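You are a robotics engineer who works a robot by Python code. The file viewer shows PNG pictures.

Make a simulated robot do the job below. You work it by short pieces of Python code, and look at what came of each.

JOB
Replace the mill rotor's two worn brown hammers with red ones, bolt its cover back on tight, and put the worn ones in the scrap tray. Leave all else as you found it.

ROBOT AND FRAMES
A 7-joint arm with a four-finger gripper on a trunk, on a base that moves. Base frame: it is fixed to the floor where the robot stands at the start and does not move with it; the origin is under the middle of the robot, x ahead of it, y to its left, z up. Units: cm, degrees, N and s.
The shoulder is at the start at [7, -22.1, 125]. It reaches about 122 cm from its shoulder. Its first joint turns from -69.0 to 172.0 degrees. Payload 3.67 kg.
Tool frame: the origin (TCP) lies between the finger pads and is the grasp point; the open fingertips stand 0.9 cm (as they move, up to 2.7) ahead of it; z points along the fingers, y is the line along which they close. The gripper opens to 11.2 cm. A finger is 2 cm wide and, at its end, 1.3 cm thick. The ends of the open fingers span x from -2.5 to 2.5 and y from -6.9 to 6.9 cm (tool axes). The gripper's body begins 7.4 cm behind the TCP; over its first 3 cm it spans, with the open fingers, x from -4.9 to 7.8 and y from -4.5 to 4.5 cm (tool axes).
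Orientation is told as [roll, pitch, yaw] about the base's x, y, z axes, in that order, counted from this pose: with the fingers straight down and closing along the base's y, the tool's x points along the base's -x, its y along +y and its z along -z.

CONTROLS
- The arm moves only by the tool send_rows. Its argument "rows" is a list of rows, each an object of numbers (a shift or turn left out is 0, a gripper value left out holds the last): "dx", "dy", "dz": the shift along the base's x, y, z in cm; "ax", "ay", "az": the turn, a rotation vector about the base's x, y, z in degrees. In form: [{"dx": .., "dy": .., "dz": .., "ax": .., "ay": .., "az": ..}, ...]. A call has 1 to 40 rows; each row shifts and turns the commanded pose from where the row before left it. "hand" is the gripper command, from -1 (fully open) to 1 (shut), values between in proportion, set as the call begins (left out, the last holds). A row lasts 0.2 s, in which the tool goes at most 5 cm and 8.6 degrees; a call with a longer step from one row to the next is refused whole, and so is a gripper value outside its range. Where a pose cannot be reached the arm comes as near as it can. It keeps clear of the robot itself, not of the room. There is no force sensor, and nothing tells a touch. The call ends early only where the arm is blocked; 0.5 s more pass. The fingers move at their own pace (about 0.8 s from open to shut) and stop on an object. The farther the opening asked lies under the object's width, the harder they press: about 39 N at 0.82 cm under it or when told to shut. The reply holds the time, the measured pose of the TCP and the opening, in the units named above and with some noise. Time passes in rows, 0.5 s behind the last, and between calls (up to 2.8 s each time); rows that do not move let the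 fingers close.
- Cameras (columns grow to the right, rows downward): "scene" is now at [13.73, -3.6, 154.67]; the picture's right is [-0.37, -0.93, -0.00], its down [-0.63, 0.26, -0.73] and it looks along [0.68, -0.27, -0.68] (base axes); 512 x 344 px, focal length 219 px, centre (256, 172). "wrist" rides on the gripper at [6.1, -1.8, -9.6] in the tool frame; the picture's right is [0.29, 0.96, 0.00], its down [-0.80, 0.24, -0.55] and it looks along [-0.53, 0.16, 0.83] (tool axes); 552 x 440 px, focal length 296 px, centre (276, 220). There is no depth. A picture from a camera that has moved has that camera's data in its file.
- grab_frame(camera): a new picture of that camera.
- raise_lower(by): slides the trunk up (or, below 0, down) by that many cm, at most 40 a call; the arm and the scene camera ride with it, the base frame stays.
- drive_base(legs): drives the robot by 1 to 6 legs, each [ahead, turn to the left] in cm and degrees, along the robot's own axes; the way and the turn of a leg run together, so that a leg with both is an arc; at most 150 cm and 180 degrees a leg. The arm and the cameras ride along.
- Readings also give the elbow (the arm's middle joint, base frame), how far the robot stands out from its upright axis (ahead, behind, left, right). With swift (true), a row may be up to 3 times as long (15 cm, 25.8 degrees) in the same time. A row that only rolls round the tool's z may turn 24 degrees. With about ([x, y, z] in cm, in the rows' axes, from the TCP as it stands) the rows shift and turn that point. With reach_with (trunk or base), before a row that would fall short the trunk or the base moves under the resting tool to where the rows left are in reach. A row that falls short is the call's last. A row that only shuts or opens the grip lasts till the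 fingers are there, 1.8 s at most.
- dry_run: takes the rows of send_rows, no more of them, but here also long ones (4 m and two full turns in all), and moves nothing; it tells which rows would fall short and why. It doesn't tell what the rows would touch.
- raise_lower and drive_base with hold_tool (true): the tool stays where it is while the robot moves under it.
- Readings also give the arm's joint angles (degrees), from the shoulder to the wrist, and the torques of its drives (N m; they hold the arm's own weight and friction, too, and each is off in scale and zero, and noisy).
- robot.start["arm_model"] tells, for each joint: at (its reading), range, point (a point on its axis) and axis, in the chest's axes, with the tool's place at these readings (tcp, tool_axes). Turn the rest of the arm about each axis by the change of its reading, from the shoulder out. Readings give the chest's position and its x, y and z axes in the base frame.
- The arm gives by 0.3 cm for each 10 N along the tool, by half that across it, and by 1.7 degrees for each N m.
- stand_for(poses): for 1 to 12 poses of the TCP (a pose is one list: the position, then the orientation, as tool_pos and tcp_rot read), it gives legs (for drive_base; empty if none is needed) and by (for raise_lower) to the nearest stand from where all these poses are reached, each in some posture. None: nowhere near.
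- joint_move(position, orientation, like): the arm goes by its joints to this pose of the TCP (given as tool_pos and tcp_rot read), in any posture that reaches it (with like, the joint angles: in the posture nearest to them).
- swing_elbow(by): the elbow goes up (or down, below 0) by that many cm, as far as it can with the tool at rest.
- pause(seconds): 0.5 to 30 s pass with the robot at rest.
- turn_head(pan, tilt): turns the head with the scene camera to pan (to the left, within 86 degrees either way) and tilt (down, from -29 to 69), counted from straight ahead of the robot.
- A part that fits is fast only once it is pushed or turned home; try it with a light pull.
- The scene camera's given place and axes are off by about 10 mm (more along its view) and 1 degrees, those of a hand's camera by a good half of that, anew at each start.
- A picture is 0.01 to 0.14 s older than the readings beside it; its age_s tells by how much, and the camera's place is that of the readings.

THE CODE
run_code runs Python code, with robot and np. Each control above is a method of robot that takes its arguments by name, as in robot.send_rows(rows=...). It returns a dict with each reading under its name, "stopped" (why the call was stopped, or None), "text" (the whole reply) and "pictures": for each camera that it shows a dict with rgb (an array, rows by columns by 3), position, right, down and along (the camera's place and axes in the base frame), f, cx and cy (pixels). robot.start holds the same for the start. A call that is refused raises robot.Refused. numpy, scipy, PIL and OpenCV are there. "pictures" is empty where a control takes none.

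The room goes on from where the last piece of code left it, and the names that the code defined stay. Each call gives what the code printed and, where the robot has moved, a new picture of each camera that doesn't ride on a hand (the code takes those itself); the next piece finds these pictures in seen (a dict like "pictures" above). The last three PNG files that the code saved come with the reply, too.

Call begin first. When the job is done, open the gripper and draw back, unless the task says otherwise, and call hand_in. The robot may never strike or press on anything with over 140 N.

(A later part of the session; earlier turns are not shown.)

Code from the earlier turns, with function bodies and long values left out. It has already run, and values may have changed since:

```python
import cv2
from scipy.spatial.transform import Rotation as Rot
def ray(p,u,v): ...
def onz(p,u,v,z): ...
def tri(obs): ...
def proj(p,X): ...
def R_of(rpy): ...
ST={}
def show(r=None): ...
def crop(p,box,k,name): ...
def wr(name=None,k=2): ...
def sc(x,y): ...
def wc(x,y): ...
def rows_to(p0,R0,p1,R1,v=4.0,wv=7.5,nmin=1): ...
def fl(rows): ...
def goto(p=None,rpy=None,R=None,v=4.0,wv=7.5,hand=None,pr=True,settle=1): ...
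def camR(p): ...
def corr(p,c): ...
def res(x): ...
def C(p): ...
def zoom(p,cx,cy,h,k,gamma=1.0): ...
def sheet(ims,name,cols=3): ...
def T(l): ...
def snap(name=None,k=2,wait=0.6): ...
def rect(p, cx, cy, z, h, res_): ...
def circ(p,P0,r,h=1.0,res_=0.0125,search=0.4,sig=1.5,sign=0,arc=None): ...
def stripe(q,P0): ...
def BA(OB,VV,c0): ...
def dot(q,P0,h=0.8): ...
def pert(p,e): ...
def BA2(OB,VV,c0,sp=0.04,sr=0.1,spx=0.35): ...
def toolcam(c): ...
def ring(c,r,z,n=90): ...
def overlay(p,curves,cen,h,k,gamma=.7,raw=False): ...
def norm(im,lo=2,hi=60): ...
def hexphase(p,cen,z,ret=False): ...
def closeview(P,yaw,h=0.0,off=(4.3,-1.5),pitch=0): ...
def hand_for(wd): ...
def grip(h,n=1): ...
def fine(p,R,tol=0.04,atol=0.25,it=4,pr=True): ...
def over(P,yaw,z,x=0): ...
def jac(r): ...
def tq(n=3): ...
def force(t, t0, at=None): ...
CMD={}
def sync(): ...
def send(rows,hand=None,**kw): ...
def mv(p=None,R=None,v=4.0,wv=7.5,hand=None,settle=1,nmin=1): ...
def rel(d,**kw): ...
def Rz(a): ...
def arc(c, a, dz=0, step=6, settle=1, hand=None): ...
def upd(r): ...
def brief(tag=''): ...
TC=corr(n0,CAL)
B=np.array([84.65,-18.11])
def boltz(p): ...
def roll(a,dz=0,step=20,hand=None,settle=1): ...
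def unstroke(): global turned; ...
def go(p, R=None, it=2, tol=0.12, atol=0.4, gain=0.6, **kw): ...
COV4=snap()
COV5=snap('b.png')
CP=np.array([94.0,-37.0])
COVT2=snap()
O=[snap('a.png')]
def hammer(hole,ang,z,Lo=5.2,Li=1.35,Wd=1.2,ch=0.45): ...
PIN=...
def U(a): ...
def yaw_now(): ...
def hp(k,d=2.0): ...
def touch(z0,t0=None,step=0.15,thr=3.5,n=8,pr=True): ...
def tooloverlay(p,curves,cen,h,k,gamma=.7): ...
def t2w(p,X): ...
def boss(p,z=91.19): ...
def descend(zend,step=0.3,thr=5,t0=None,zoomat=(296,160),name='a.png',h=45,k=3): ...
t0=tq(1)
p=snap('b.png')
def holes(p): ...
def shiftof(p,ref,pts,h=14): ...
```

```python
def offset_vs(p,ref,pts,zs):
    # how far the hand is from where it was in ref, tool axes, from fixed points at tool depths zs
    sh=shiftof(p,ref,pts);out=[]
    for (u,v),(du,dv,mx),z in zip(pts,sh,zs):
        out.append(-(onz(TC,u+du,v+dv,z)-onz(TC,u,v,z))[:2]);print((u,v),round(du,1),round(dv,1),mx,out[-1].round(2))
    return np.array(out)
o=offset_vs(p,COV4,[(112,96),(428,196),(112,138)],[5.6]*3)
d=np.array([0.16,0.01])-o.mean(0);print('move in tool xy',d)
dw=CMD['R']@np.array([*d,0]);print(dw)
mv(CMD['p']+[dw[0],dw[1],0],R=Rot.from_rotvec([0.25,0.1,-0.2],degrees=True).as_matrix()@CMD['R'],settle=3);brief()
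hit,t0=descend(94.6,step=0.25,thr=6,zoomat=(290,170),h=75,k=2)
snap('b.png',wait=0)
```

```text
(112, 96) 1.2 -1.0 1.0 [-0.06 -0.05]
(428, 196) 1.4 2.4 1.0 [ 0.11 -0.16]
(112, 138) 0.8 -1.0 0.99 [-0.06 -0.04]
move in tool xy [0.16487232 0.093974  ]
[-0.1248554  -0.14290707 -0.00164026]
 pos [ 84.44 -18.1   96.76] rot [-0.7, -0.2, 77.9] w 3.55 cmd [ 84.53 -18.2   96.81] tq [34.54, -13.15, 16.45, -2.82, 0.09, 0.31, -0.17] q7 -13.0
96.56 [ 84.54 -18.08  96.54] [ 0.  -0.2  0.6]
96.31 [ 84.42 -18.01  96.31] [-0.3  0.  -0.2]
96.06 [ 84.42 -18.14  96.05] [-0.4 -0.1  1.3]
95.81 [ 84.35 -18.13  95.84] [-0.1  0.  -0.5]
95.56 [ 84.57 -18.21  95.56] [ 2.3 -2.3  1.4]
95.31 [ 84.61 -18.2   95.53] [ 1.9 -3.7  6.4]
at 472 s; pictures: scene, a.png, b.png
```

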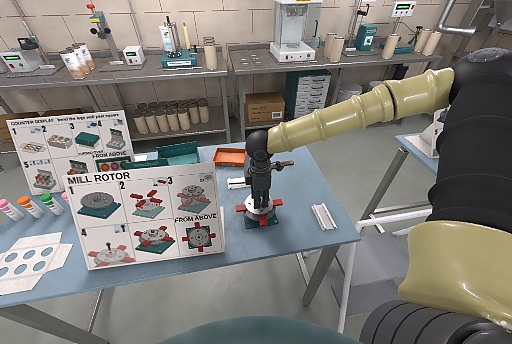

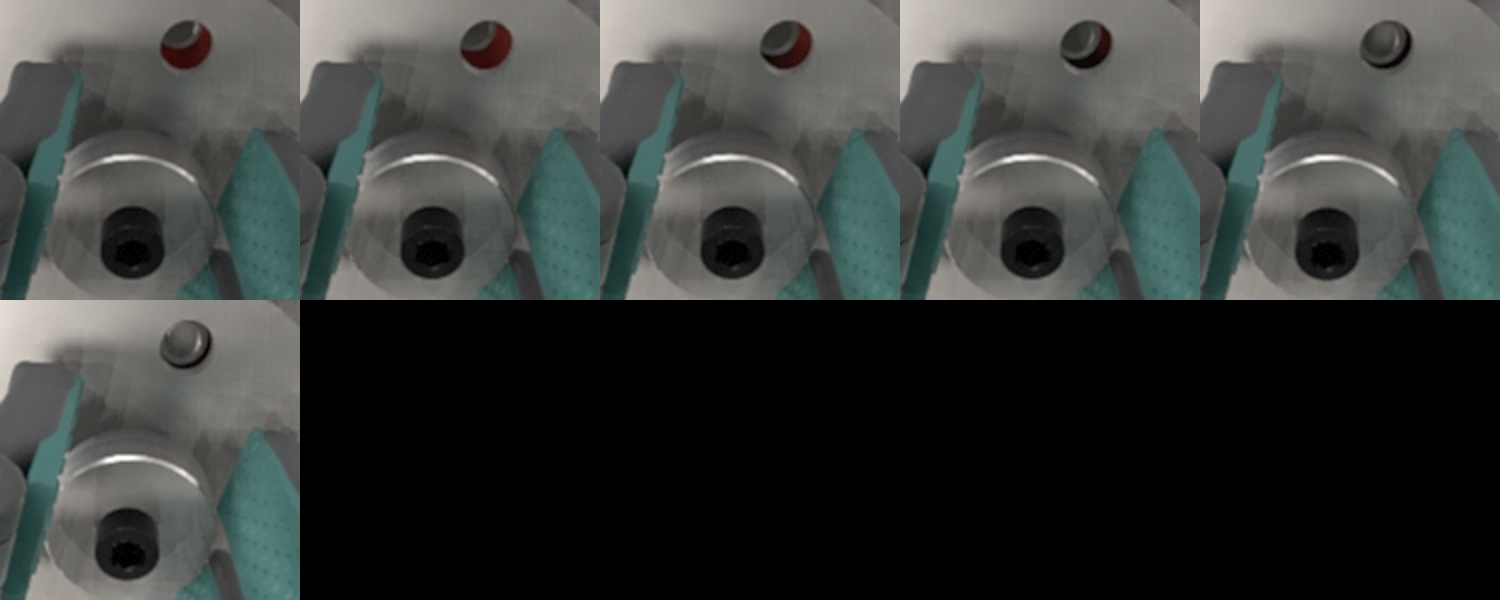

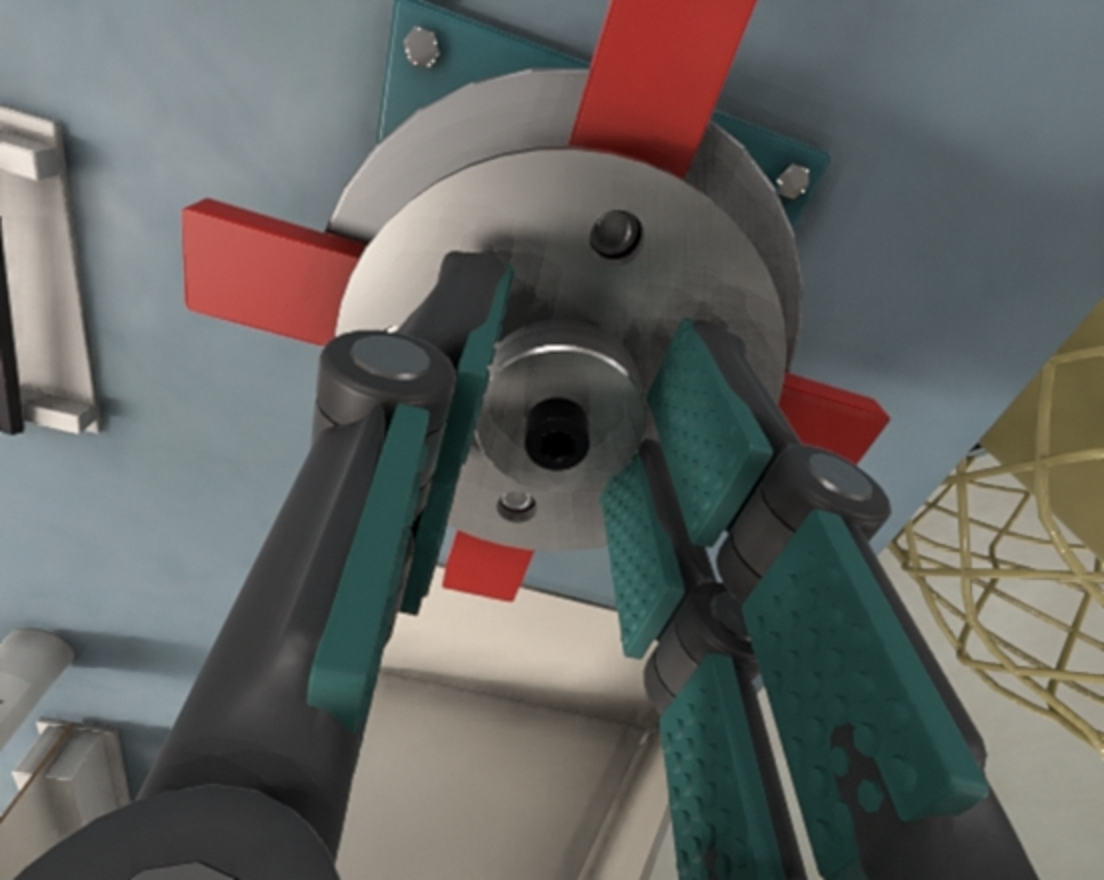

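```python
rel([0.13,-0.18,0],settle=3);print(ST['pos'].round(2),force(tq(1),t0))
hit,t0=descend(94.5,step=0.2,thr=8,t0=t0,zoomat=(290,170),h=75,k=2)
snap('b.png',wait=0)
```

```text
[ 84.57 -18.28  95.28] [1.3 2.4 0.9]
95.11 [ 84.61 -18.28  95.1 ] [0.5 2.3 0.8]
94.91 [ 84.61 -18.33  94.89] [0.3 2.1 1.1]
94.71 [ 84.62 -18.34  94.89] [-0.8  1.3  7. ]
94.51 [ 84.62 -18.34  94.89] [-1.1  1.  10.4]
at 478 s; pictures: scene, a.png, b.png
```

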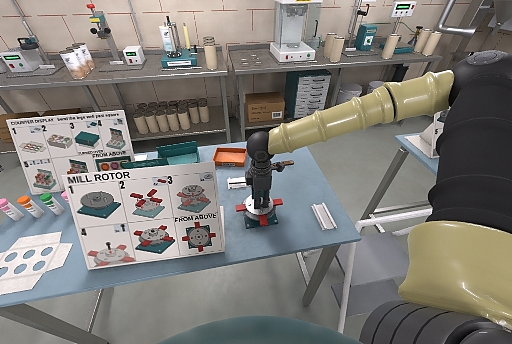

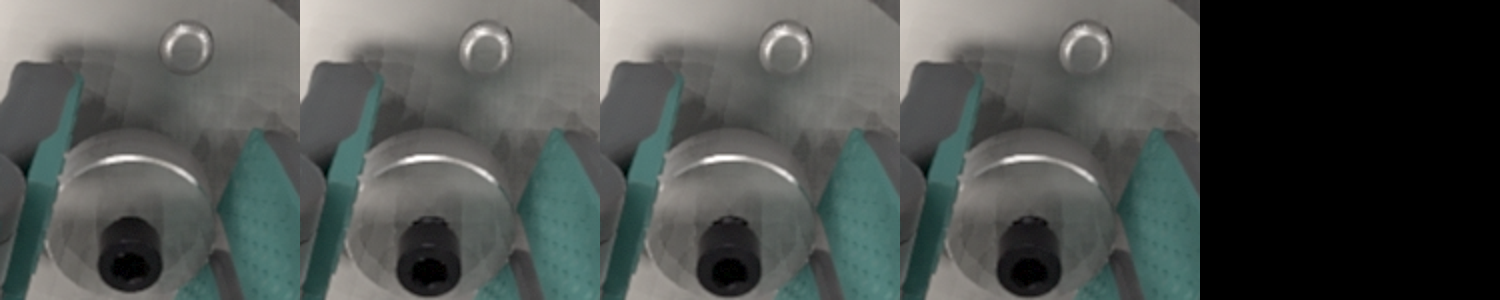

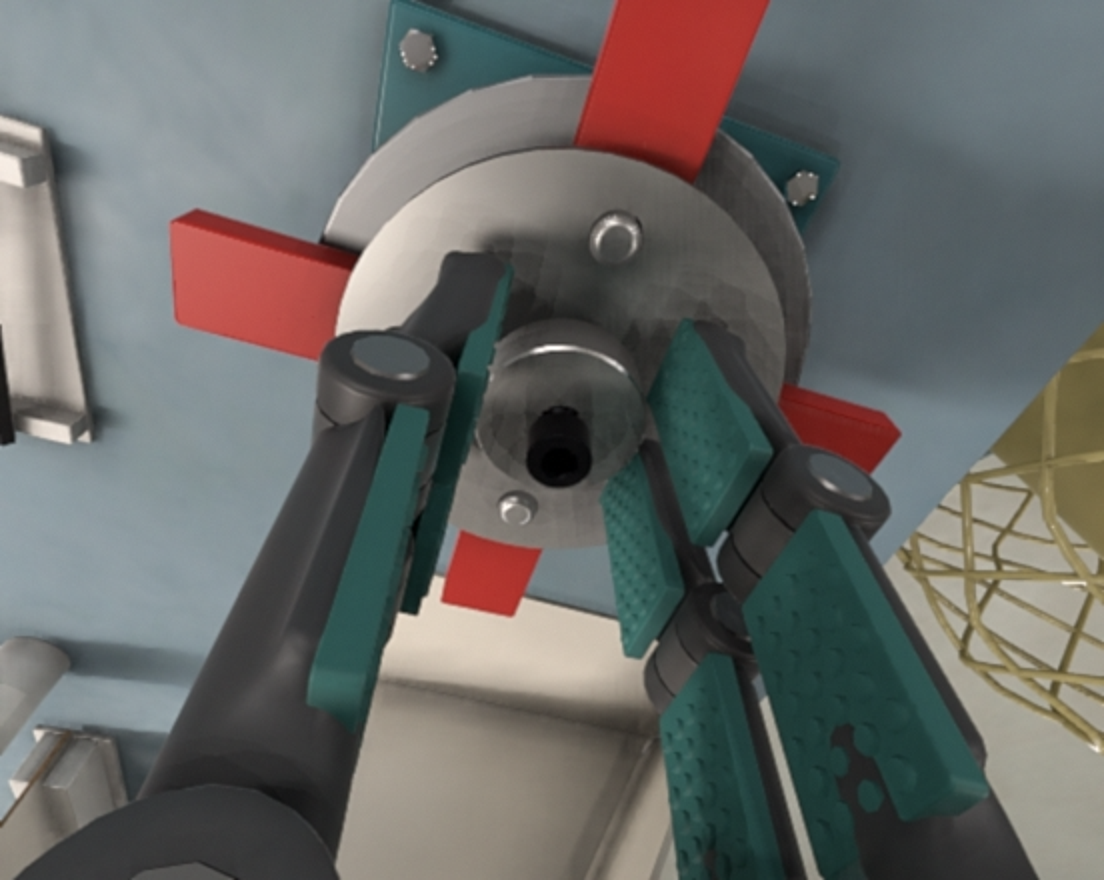

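```python
rel([0,0.05,0.35]);grip(hand_for(5.0),2);rel([0,0,3],v=1)
go([*B,98],R_of([0,0,78]),hand=hand_for(2.4));roll(137)
go([*B,96.62],R_of([0,0,215]),v=0.5);brief('open');BG0=snap('b.png');t0=tq(2)
grip(1,2);brief('shut');print(force(tq(1),t0))
rel([0,0,-0.12],settle=2);print(ST['pos'].round(2),force(tq(1),t0))
for i in range(4):
    roll(-75,dz=-0.026,step=12.5);brief();
print(force(tq(2),t0))
t1=tq(2);c=ST['pos'].copy();rel([0,0,0.35],settle=2);print('pull',(ST['pos']-c).round(2),force(tq(2),t1));rel([0,0,-0.35],settle=2);brief()
```

```text
open pos [ 84.55 -18.1   96.66] rot [0.1, 0.0, -145.3] w 2.36 cmd [ 84.65 -18.11  96.62] tq [33.1, -12.1, 14.92, -2.17, 0.26, 0.21, -0.18] q7 -150.0
shut pos [ 84.62 -18.1   96.55] rot [0.1, 0.4, -145.6] w 0.4 cmd [ 84.65 -18.11  96.62] tq [31.43, -10.89, 13.28, -0.97, 0.66, -0.26, -0.18] q7 -149.9
[3.3 1.8 0.8]
[ 84.63 -18.1   96.55] [2.  0.1 2.9]
 pos [ 84.63 -18.1   96.52] rot [-0.1, 0.1, 139.7] w 0.35 cmd [ 84.65 -18.11  96.47] tq [29.98, -11.97, 12.35, 1.03, 1.41, -0.17, -0.27] q7 -75.1
 pos [ 84.63 -17.98  96.61] rot [0.0, -0.2, 64.9] w 0.35 cmd [ 84.65 -18.11  96.45] tq [30.07, -12.07, 11.83, -0.92, 0.59, -0.06, -0.2] q7 -0.4
 pos [ 84.63 -17.98  96.59] rot [0.2, -0.2, -10.3] w 0.35 cmd [ 84.65 -18.11  96.42] tq [30.47, -13.02, 13.0, -0.81, 0.87, -0.05, -0.05] q7 74.6
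 pos [ 84.62 -17.98  96.56] rot [0.4, 0.0, -85.3] w 0.35 cmd [ 84.65 -18.11  96.4 ] tq [29.84, -13.6, 12.83, -1.69, 0.77, -0.41, -0.12] q7 149.8
[3.3 0.8 3. ]
pull [0.   0.01 0.  ] [-2.2 -3.  -8.9]
 pos [ 84.62 -17.97  96.56] rot [0.4, -0.1, -84.9] w 0.35 cmd [ 84.65 -18.11  96.4 ] tq [31.4, -14.75, 14.74, -1.91, 0.71, 0.89, -0.09] q7 149.7
at 502 s; pictures: scene, b.png
```

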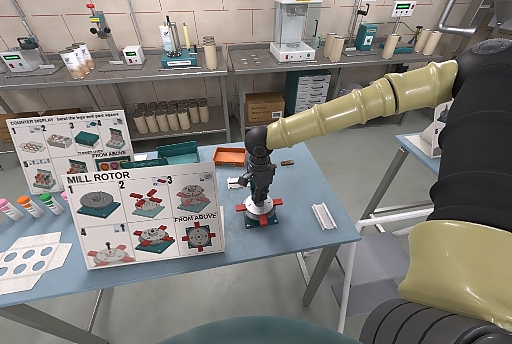

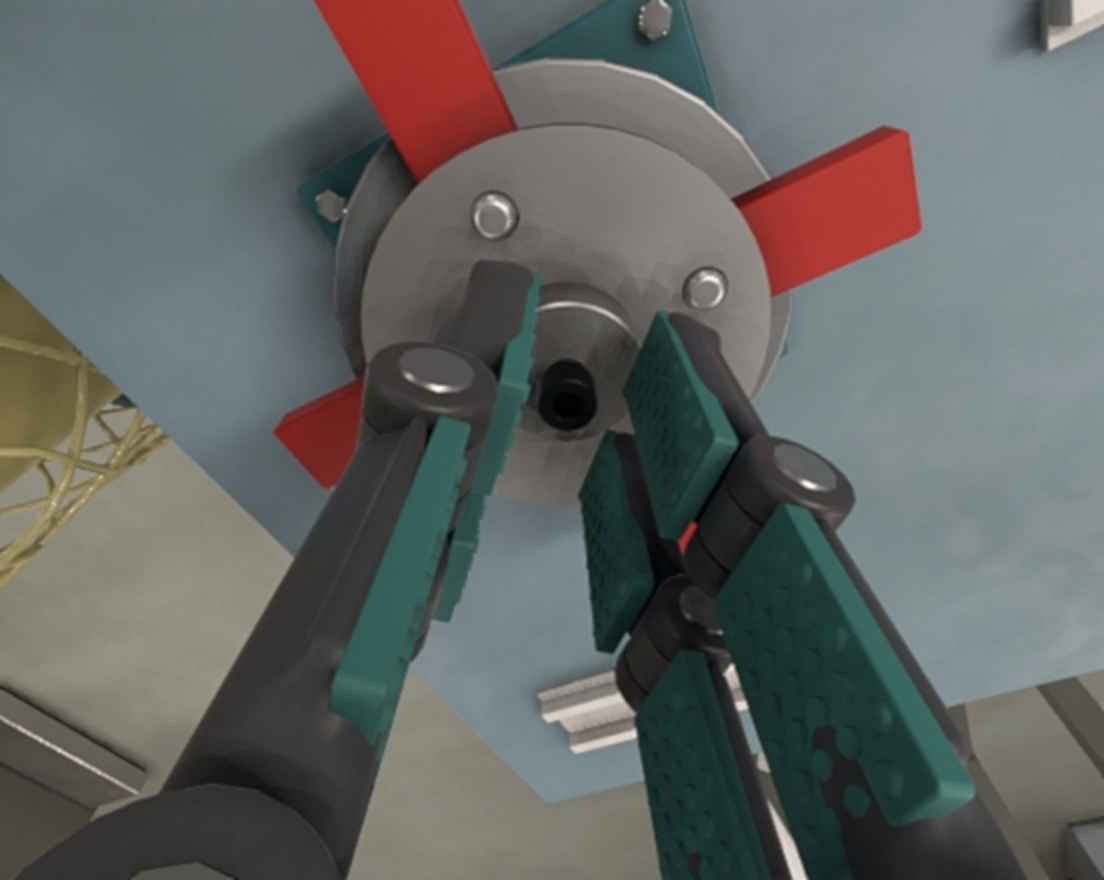

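```python
tin=300
def instroke(n=6,a=50):
    global tin
    grip(hand_for(2.4),2);roll(300,step=22,settle=2);o=ST['pos'].copy()
    grip(1,2);out=[];s0=ST['pos'].copy();w0=ST['w']
    for i in range(n):
        roll(-a,dz=-0.125*a/360 if CMD['p'][2]>96.08 else 0,step=12.5);tin+=a
        out.append((ST['r']['joint torques'][6],round(float(((ST['rpy'][2]-(215-a*(i+1)))+180)%360-180),1)))
        if abs(out[-1][0]+0.15)>0.6: break
    print(tin,'open',o.round(2),'shut',s0.round(2),w0,'end',ST['pos'].round(2),ST['w'],'cmdz',CMD['p'][2].round(2),out)
    return abs(out[-1][0]+0.15)>0.6
rel([0.05,0.02,0.05])
for k in range(3):
    if instroke(): break
```

```text
600 open [ 84.45 -18.09  96.54] shut [ 84.61 -17.95  96.48] 0.4 end [ 84.6  -18.16  96.38] 0.36 cmdz 96.34 [(-0.18, -0.1), (-0.16, -0.4), (-0.16, -0.1), (-0.09, -0.4), (-0.18, -0.2), (-0.12, -0.6)]
900 open [ 84.63 -18.08  96.33] shut [ 84.63 -18.08  96.32] 0.49 end [ 84.64 -18.03  96.25] 0.41 cmdz 96.24 [(-0.13, -0.1), (-0.2, -0.5), (-0.19, -0.3), (-0.24, -0.4), (-0.15, -0.5), (-0.3, -0.4)]
1200 open [ 84.63 -18.02  96.13] shut [ 84.69 -18.16  96.3 ] 0.41 end [ 84.66 -18.06  96.13] 0.34 cmdz 96.13 [(-0.17, -0.1), (-0.15, -0.2), (-0.1, -0.4), (-0.24, -0.1), (-0.27, -0.3), (-0.21, -0.3)]
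at 541 s; pictures: scene
```

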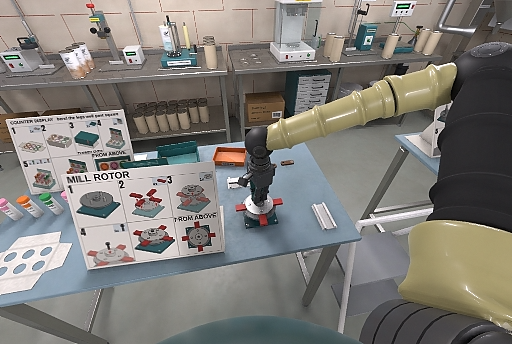

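```python
instroke(n=12,a=25)
brief()
```

```text
1500 open [ 84.75 -18.09  96.04] shut [ 84.7  -18.08  96.18] 0.37 end [ 84.69 -18.12  96.  ] 0.39 cmdz 96.07 [(-0.23, -0.3), (-0.2, -0.1), (-0.14, 0.0), (-0.15, -0.3), (-0.15, 0.0), (-0.13, 0.1), (-0.18, 0.1), (-0.15, 0.1), (-0.12, 0.2), (-0.16, 0.2), (-0.11, 0.4), (0.12, 0.3)]
 pos [ 84.69 -18.12  96.  ] rot [0.0, -0.2, -84.7] w 0.39 cmd [ 84.7  -18.09  96.07] tq [31.28, -14.47, 12.98, -1.51, 0.99, 0.59, 0.12] q7 149.4
at 557 s; pictures: scene
```

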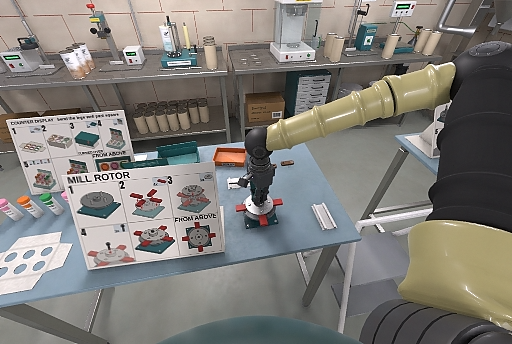

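```python
def socketviews(yaws,name='b.png',z=94.0):
    out=[]
    for y in yaws:
        R=R_of([0,0,y]);go(np.array([*B,z])-R@np.array([4.3,-1.5,0]),R,it=0);out.append(snap())
    sheet([norm(rect(C(p),*B,z,0.9,0.005)[0]) for p in out],name,cols=len(out))
    for p in out:
        h,c=hexphase(p,B,z);print(round(np.degrees(np.angle(h))/6,1),round(abs(h),3),c.round(2))
    return out
grip(hand_for(2.4),2);rel([0,0,3]);roll(85+30,hand=-1)
H3=socketviews([30,65,-5],'a.png')
rel([0,0,5]);go([*B,99],R_of([0,0,60]),hand=hand_for(2.4),it=0);roll(90)
go([84.68,-18.1,96.15],R_of([0,0,150]),v=0.7);brief('open');print(tq(3)[6])
grip(1,2);brief('shut')
for i in range(10):
    roll(-10,step=3.4);t=tq(2);print(150-10*(i+1),ST['rpy'],ST['w'],t[6].round(2),ST['pos'].round(2))
    if t[6]>1.3: break
```

```text
-19.3 0.218 [ 84.69 -18.13]
-19.8 0.166 [ 84.61 -18.18]
-13.8 0.295 [ 84.6  -18.09]
open pos [ 84.59 -18.12  96.12] rot [0.3, 0.1, 150.0] w 2.36 cmd [ 84.65 -18.15  96.23] tq [33.43, -12.19, 15.44, -2.02, 0.22, 0.14, -0.12] q7 -85.3
-0.17666666666666667
shut pos [ 84.61 -18.07  96.14] rot [0.1, 0.1, 150.2] w 0.48 cmd [ 84.65 -18.15  96.23] tq [32.9, -10.2, 15.22, -1.02, 0.82, -0.35, 0.03] q7 -85.6
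140 [-4.000e-01  1.000e-01  1.404e+02] 0.52 -0.02 [ 84.61 -18.08  96.14]
130 [1.0e-01 5.0e-01 1.3e+02] 0.56 -0.02 [ 84.61 -18.05  96.14]
120 [  0.2  -0.2 120.2] 0.58 0.1 [ 84.62 -18.07  96.14]
110 [  0.2  -0.2 110.5] 0.58 -0.01 [ 84.63 -18.07  96.14]
100 [1.000e-01 1.000e-01 1.003e+02] 0.6 0.16 [ 84.62 -18.06  96.14]
90 [ 0.1  0.  90.6] 0.66 0.16 [ 84.62 -18.06  96.14]
80 [ 0.1  0.3 80.5] 0.66 0.21 [ 84.62 -18.06  96.14]
70 [ 0.2  0.1 70.5] 0.66 0.2 [ 84.62 -18.06  96.14]
60 [ 0.2  0.1 60.7] 0.66 0.26 [ 84.62 -18.07  96.14]
50 [ 0.2  0.1 50.9] 0.65 0.33 [ 84.62 -18.07  96.14]
at 596 s; pictures: scene, a.png
```

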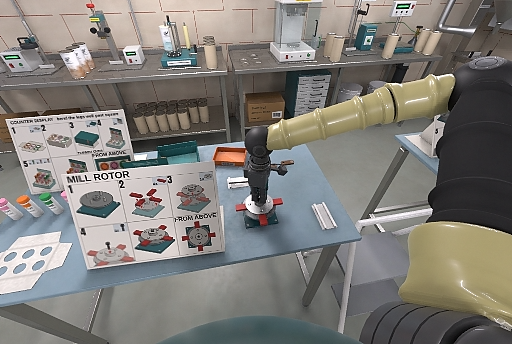

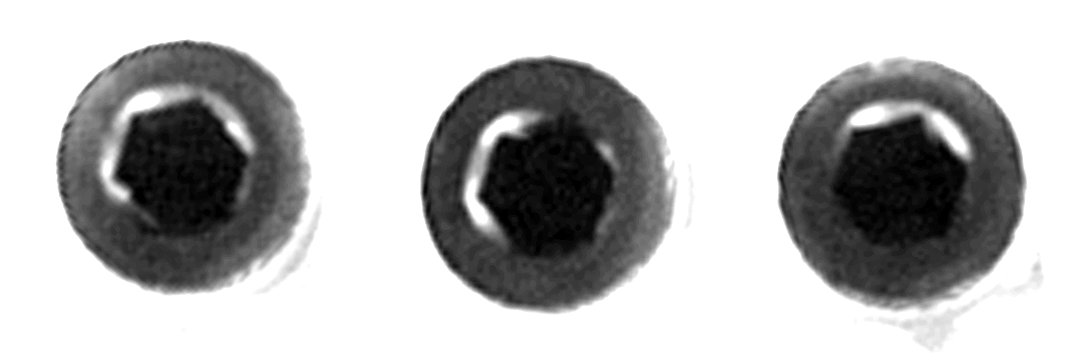

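```python
grip(hand_for(2.4),2);rel([0,0,3]);grip(-1)
H4=socketviews([30,65,-5],'a.png')
```

```text
7.1 0.302 [ 84.69 -18.19]
15.8 0.439 [ 84.58 -18.19]
17.3 0.221 [ 84.45 -18.07]
at 608 s; pictures: scene, a.png
```

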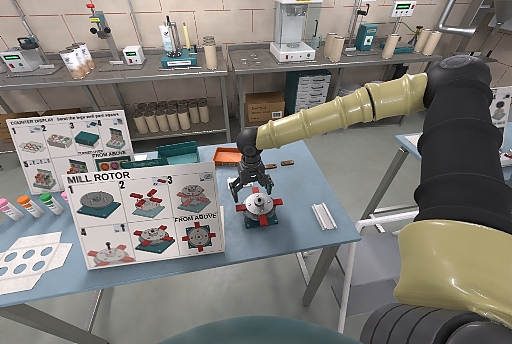

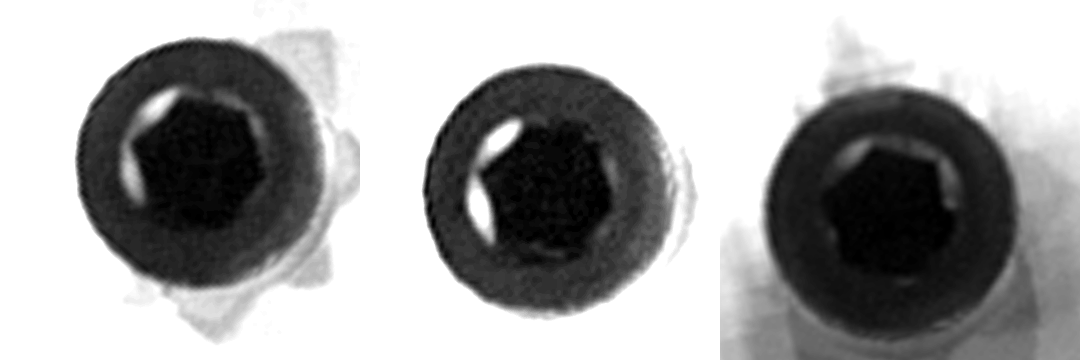

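```python
def fingerturn(n,a=10,y0=110,lim=1.3):
    rel([0,0,5]);go([*B,99],R_of([0,0,y0]),hand=hand_for(2.4),it=0)
    go([84.66,-18.1,96.12],v=0.7);brief('open');b=tq(3)[6];print(b)
    grip(1,2);brief('shut')
    for i in range(n):
        roll(-a,step=3.4);t=tq(2);print(y0-a*(i+1),ST['rpy'][2],ST['w'],(t[6]-b).round(2),ST['pos'].round(2))
        if t[6]-b>lim: break
    grip(hand_for(2.4),2);rel([0,0,3]);grip(-1)
fingerturn(6,5,90)
H5=socketviews([65,30,-5],'a.png')
```

```text
open pos [ 84.62 -18.1   96.06] rot [0.1, -0.1, 89.9] w 2.39 cmd [ 84.71 -18.16  96.28] tq [32.44, -11.16, 15.32, -1.42, 0.16, 0.32, -0.14] q7 -25.4
-0.11666666666666665
shut pos [ 84.66 -18.11  96.1 ] rot [0.3, 0.3, 89.6] w 0.5 cmd [ 84.71 -18.16  96.28] tq [32.36, -10.32, 14.83, -2.21, 0.07, 0.01, -0.46] q7 -25.0
85 85.5 0.46 -0.16 [ 84.67 -18.11  96.09]
80 80.2 0.38 -0.01 [ 84.66 -18.11  96.08]
75 75.5 0.38 0.21 [ 84.67 -18.11  96.08]
70 70.4 0.41 0.1 [ 84.66 -18.12  96.09]
65 65.7 0.49 0.28 [ 84.66 -18.13  96.1 ]
60 60.7 0.53 0.25 [ 84.66 -18.12  96.11]
14.9 0.433 [ 84.72 -18.12]
9.4 0.306 [ 84.64 -18.01]
13.4 0.251 [ 84.52 -18.06]
at 638 s; pictures: scene, a.png
```

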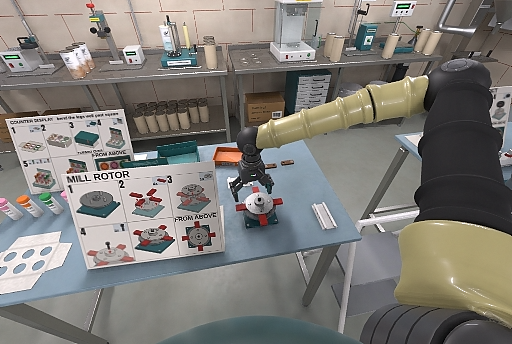

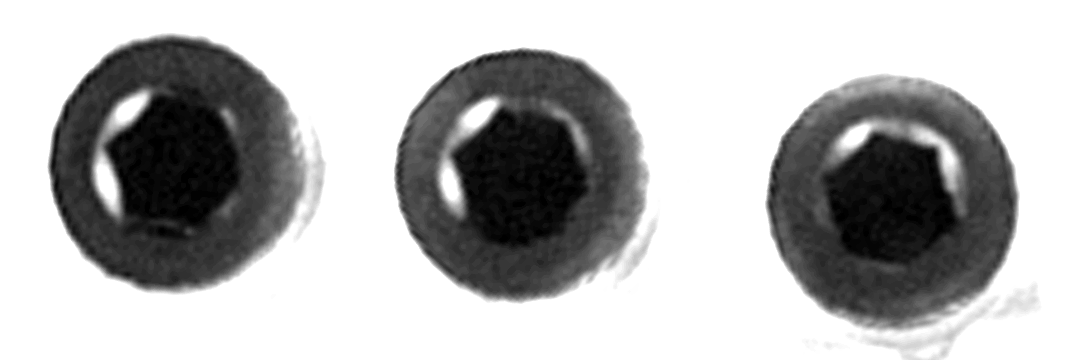

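```python
KC=np.array([100.30,-20.58]);ka=73.8;KZ=87.25
def keymodel(c,a,z,w=0.3):
    u=U(a);s_=U(a-90)
    pts=[c+9.22*u+w*s_,c+w*u+w*s_,c+w*u+3.2*s_,c-w*u+3.2*s_,c-w*u-w*s_,c+9.22*u-w*s_,c+9.22*u+w*s_]
    return np.array([[*x,z] for x in pts])
rel([0,0,7])
go([*(KC+5*U(ka)),101],R_of([0,0,ka]),it=0,hand=hand_for(2.2))
go([*(KC+5*U(ka)),91.3],v=2);brief();KP=[snap('b.png')]
sheet([overlay(KP[0],[keymodel(KC,ka,KZ)],[*(KC+3*U(ka)+1*U(ka-90)),KZ],130,4)],'a.png',cols=1)
sheet([rect(C(KP[0]),*(KC+2*U(ka-90)+0.5*U(ka)),KZ,2.5,0.00625)[0]],'c.png',cols=1)
print(ST['r']['joint angles'],ST['r']['elbow'])
```

```text
pos [101.84 -15.83  91.29] rot [-0.1, 0.2, 74.0] w 2.16 cmd [101.66 -15.88  91.51] tq [43.32, -5.64, 17.28, -3.1, 0.21, 0.18, -0.15] q7 -21.0
[102.2, 44.1, 60.2, 100.1, -84.9, -67.8, -21.0] [71.94, -49.06, 131.95]
at 646 s; pictures: scene, b.png, a.png, c.png
```

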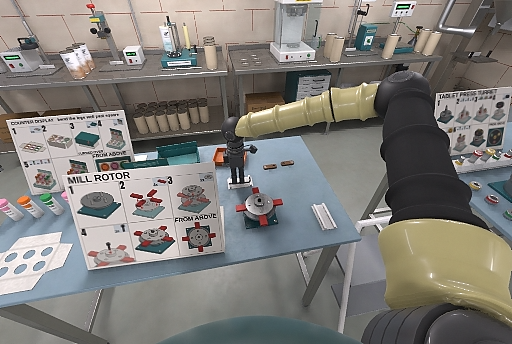

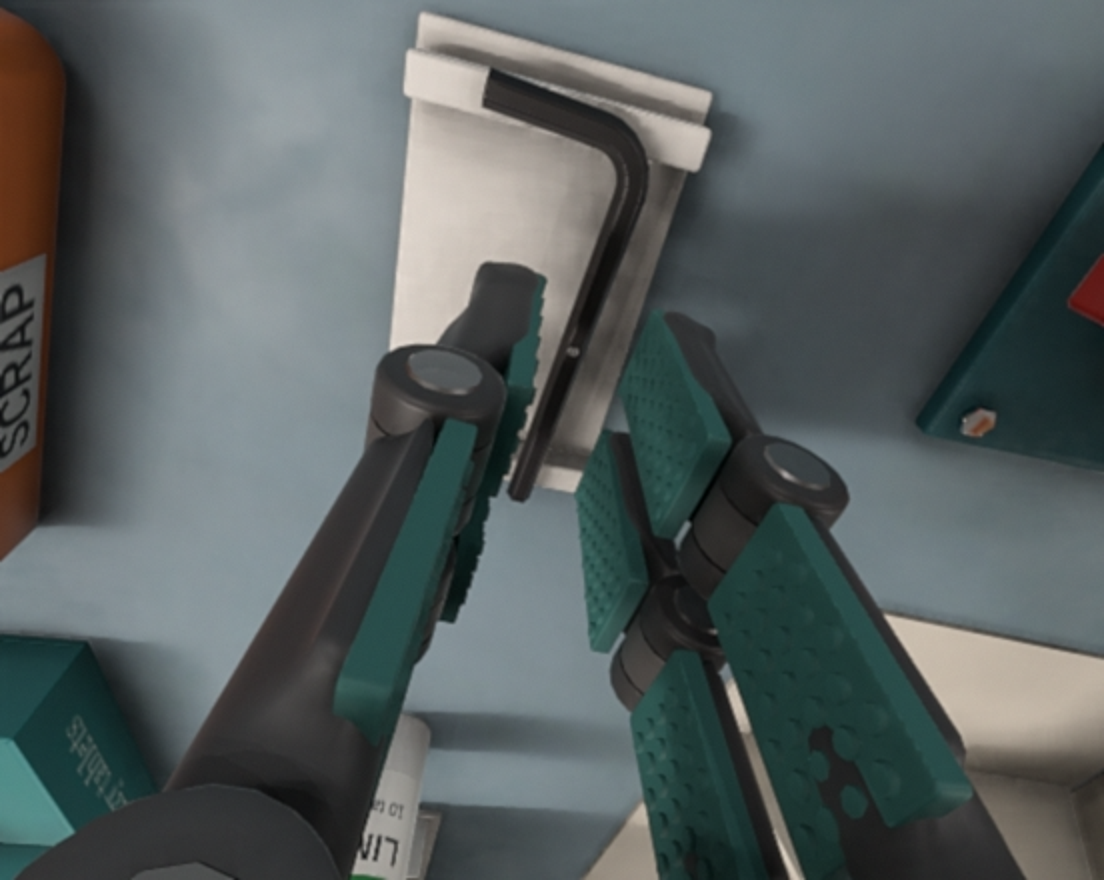

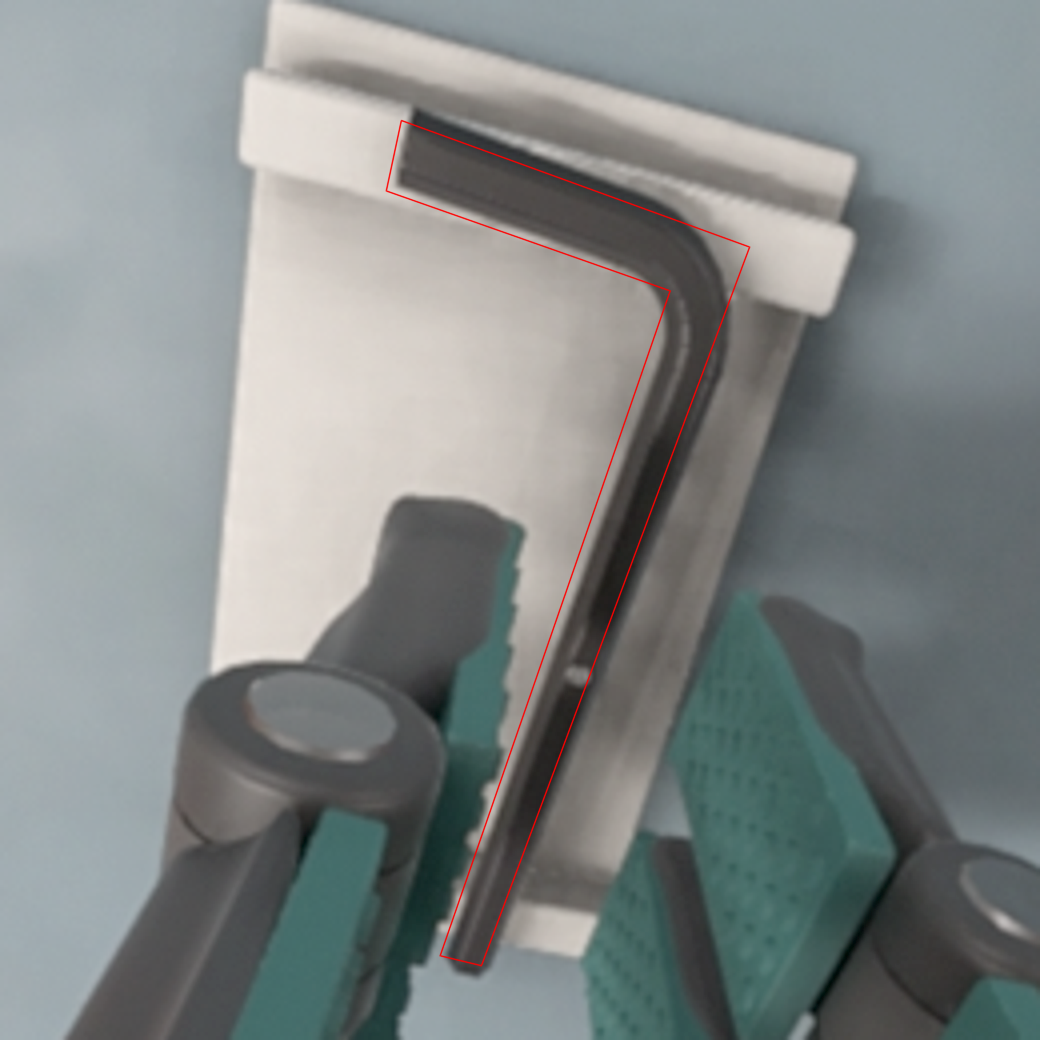

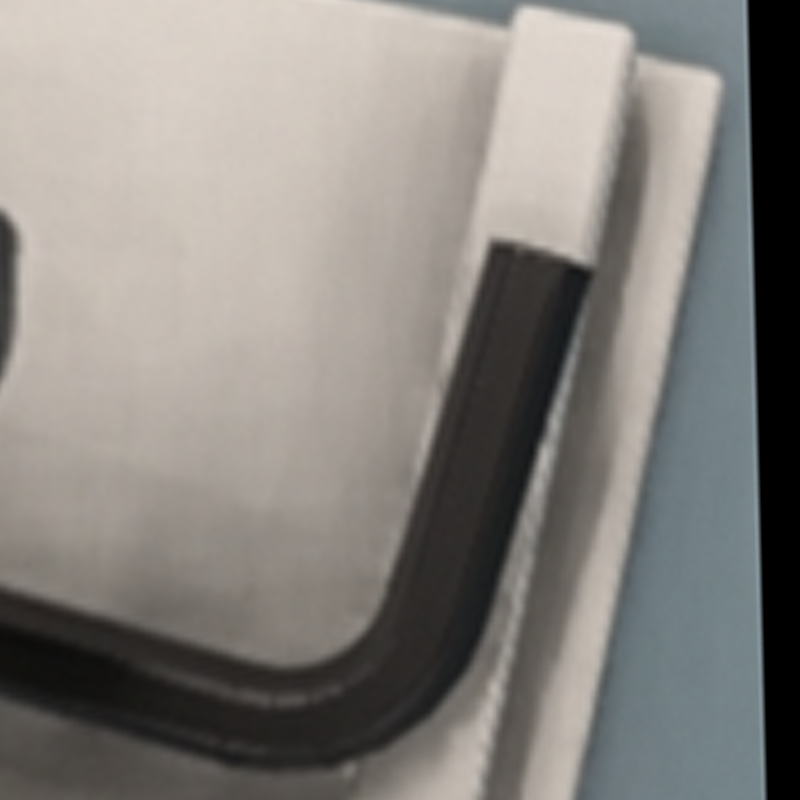

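```python
def v3(a): return np.array([*U(a),0])
Z=np.array([0,0,1.])
def Rkey(u,s_,th=30):
    n=np.cross(s_,u);z=np.sin(np.radians(th))*s_-np.cos(np.radians(th))*n;x=-u
    return np.c_[x,np.cross(z,x),z]
Rpick=Rkey(v3(ka),v3(ka-90))
KPt=np.array([*(KC+5*U(ka)),KZ+0.03])
def dry(seq):
    rows=[];p0,R0=CMD['p'],CMD['R']
    for p,R in seq:
        rows+=rows_to(p0,R0,p,R,100,40);p0,R0=np.array(p,float),R
    return robot.dry_run(rows=fl(rows))['text']
def usepose(a,h=0):
    R=Rkey(v3(a),-Z);return np.array([*B,94.03+3.15+h])+5*v3(a)-2.25*R[:,2],R
for a in (15,-45):
    print(a,dry([(KPt-2.25*Rpick[:,2],Rpick),(KPt+[0,0,18],Rpick),usepose(a,8),usepose(a),usepose(a-60)]))
q=dict(TC)
for uv in [(543,286),(660,318),(603,298)]:
    o,d=ray(TC,*wc(*uv));print((o+d*(2.45-o[0])/d[0]).round(2))
rel([0,0,3]);go(KPt-7*Rpick[:,2]+[0,0,1],Rpick,it=0,wv=5)
go(KPt-4.5*Rpick[:,2],Rpick,v=1);brief();KP.append(snap('b.png'))
sheet([overlay(KP[1],[keymodel(KC,ka,KZ,0.33)],[*(KC+3*U(ka)+1*U(ka-90)),KZ],130,4)],'a.png',cols=1)
print(ST['r']['joint angles'],ST['r']['elbow'])
```

```text
15 every row is in reach
-45 would fall short: row 9 (row 9: joint 4 at its end (1 is at the shoulder); short by 2.7 cm and 29.0 degrees; the last pose is in reach with the trunk moved by 10.0 cm; with reach_with the robot looks for a place from which the rows are in reach)
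[ 2.45 -1.15  2.26]
[2.45 1.28 2.45]
[2.45 0.09 2.6 ]
 pos [ 99.75 -15.1   91.2 ] rot [-29.9, -0.2, 73.8] w 2.16 cmd [ 99.56 -15.17  91.31] tq [39.82, -5.8, 15.59, -1.61, -0.55, 0.03, -0.21] q7 10.6
[105.3, 46.3, 53.6, 117.9, -125.9, -64.3, 10.6] [70.13, -50.73, 132.41]
at 653 s; pictures: scene, b.png, a.png
```

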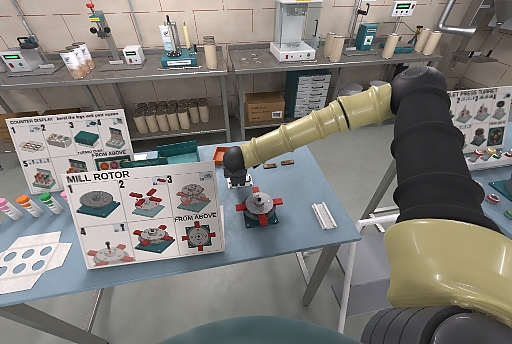

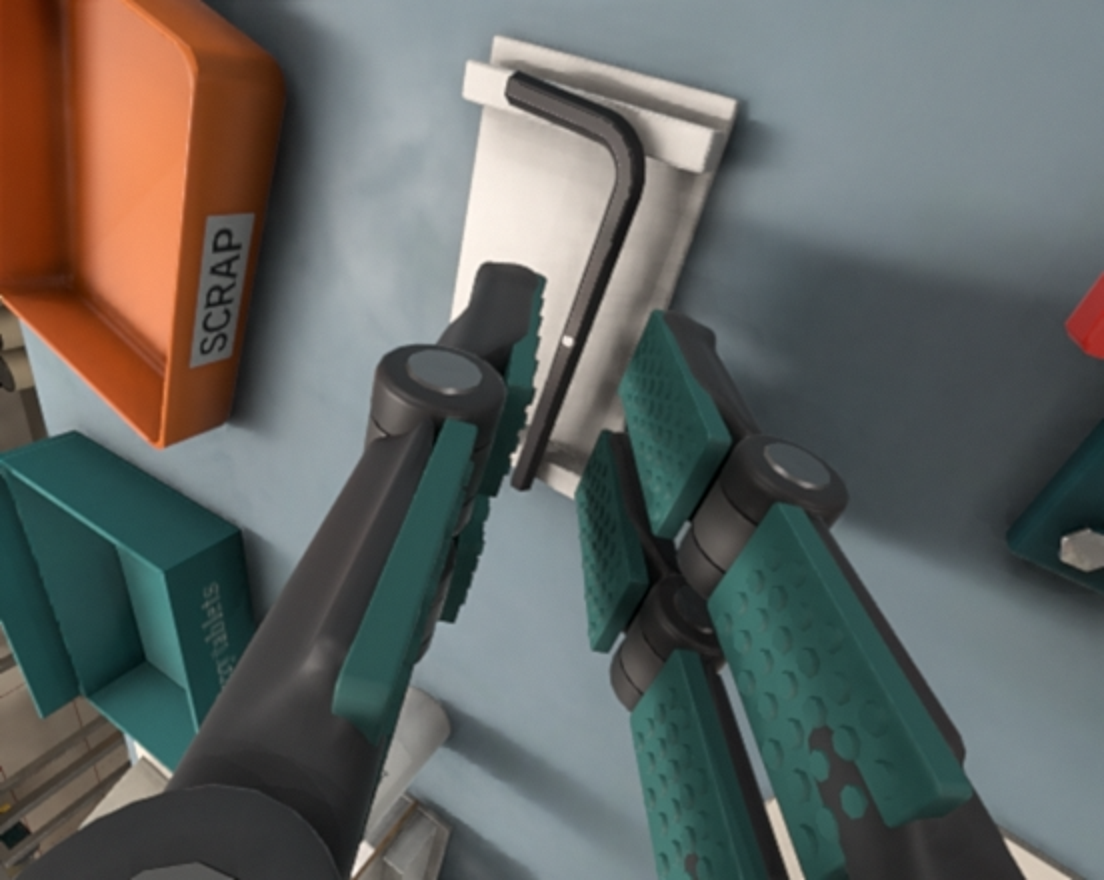

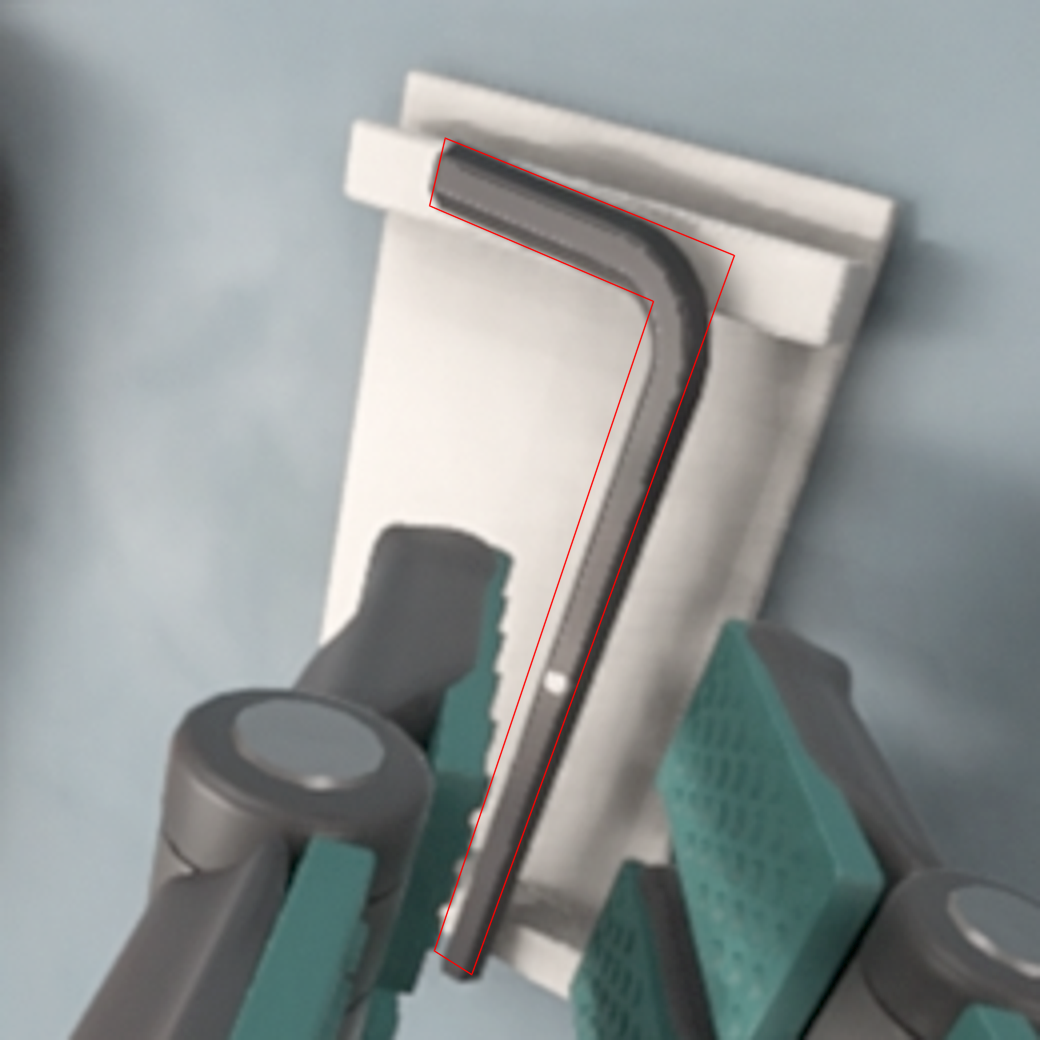

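```python
x,e=T([(KP[0],(573,352)),(KP[1],(568,341))]);print(x,e,(x[:2]-KC)@U(ka),(x[:2]-KC)@U(ka-90))
for n,l in dict(railA=[(404,93),(463,97)],plB=[(712,93),(739,101)],plA=[(420,13),(494,37)]).items(): print(n,T(list(zip(KP,l))))
KC2=KC-0.13*U(ka-90)
KPt=np.array([*(KC2+5*U(ka)),KZ+0.03])
go(KPt-3.4*Rpick[:,2],v=0.5,hand=hand_for(1.35),tol=0.08);brief();p=snap();KP.append(p)
def keytool(y0=0,z0=2.25,x0=5.0,th=60,w=0.32,Ls=3.15):
    sd=np.array([0,-np.sin(np.radians(th)),np.cos(np.radians(th))]);c=np.array([x0,y0,z0]);ex=np.array([1.,0,0])
    return [np.array([c-9.22*ex,c,c+Ls*sd]),np.array([c+Ls*sd+0.346*np.cos(t)*ex+0.346*np.sin(t)*np.cross(sd,ex) for t in np.radians(np.arange(0,361,60))])]
sheet([tooloverlay(p,keytool(z0=3.4),[2,-0.5,3.4],130,4)],'a.png',cols=1)
```

```text
[101.42708517 -16.22304929  87.45153593] [0.02 0.02] 4.49839899333675 -0.13321772755649708
railA (array([104.94367241, -21.33570805,  86.73953043]), array([0.05, 0.05]))
plB (array([ 98.69987487, -21.43375812,  85.85764743]), array([0.04, 0.04]))
plA (array([104.65105205, -22.63525441,  85.89434829]), array([0.06, 0.06]))
 pos [ 99.98 -15.18  90.06] rot [-30.4, -0.2, 73.8] w 1.34 cmd [ 99.89 -15.24  90.24] tq [39.94, -6.41, 16.12, -0.83, -0.67, 0.14, -0.22] q7 11.4
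at 656 s; pictures: scene, a.png
```

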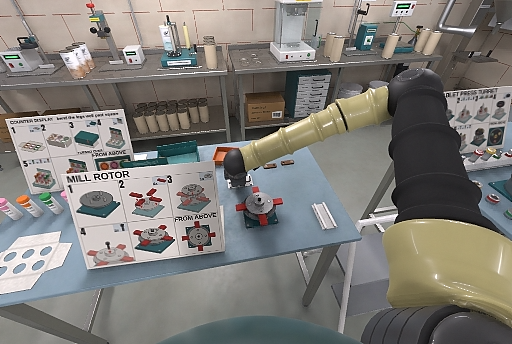

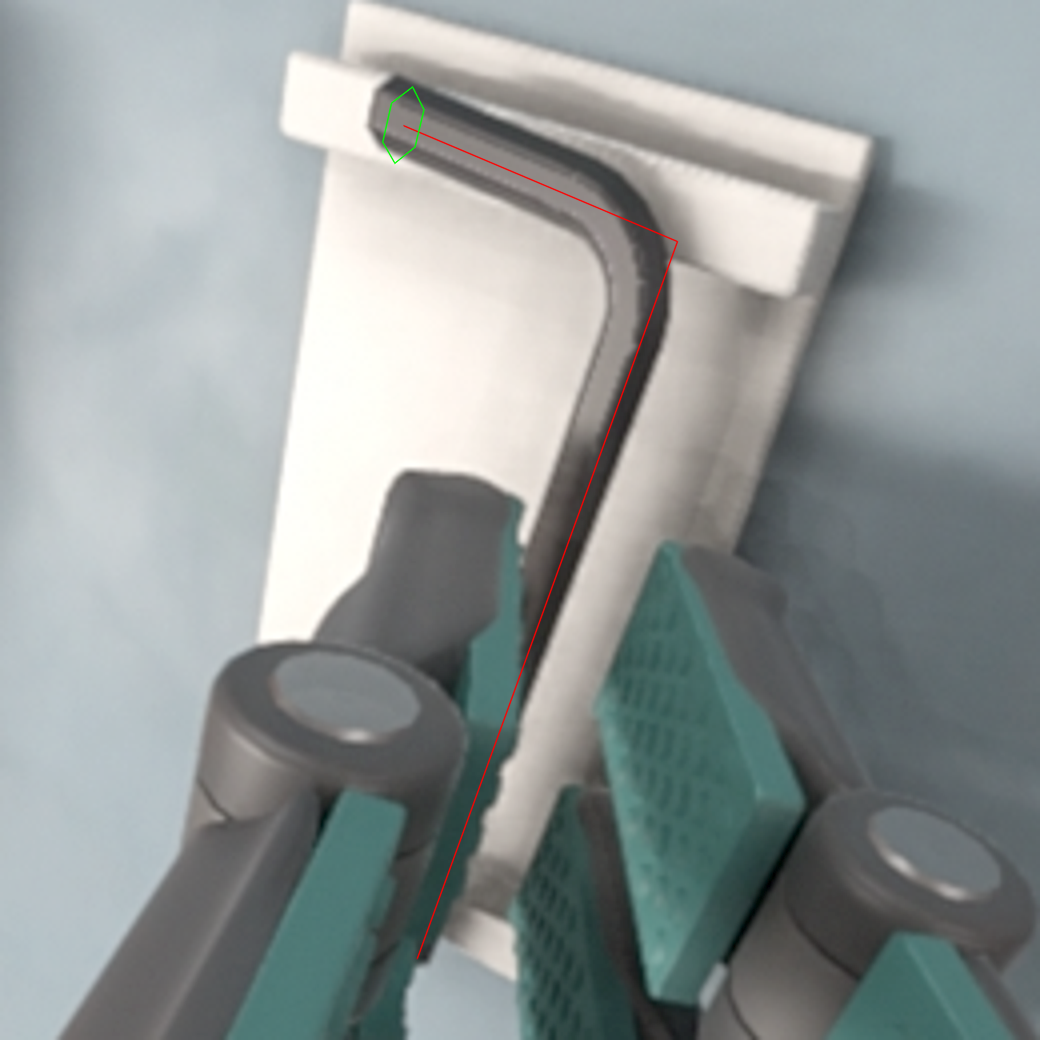

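```python
rel(-0.17*Rpick[:,1],settle=3);brief();t0=tq(2);ims=[]
for k in range(8):
    rel((0.3 if k<2 else 0.15)*Rpick[:,2],settle=2);f=force(tq(1),t0,ST['pos']+2.5*Rpick[:,2]);dz=(KPt-ST['pos'])@Rpick
    print(k,dz.round(2),f)
    ims.append(tooloverlay(wr(),keytool(y0=0.05,z0=dz[2]),[3.5,-0.5,2.6],90,2))
    if f[2]>2.5 or dz[2]<2.0: break
sheet(ims,'a.png',cols=4)
```

```text
pos [ 99.98 -15.36  90.2 ] rot [-30.4, -0.2, 73.8] w 1.34 cmd [100.03 -15.28  90.32] tq [39.12, -7.44, 16.03, -1.33, -0.77, 0.09, -0.11] q7 11.3
0 [-0.08  0.02  3.18] [ 0.1  0.3 -0.4]
1 [-0.07  0.07  2.68] [ 0.6 -0.1 -1.4]
2 [0.03 0.01 2.5 ] [-0.3 -0.2 -0. ]
3 [-0.05 -0.03  2.48] [ 0.5  0.  -0.6]
4 [-0.03 -0.12  2.39] [ 0.8  0.1 -0.9]
5 [0.09 0.04 2.22] [-0.1  0.1  0.5]
6 [ 0.03 -0.01  2.29] [-1.6  1.1  2. ]
7 [0.03 0.   2.27] [-2.5  0.9  4.5]
at 668 s; pictures: scene, a.png
```

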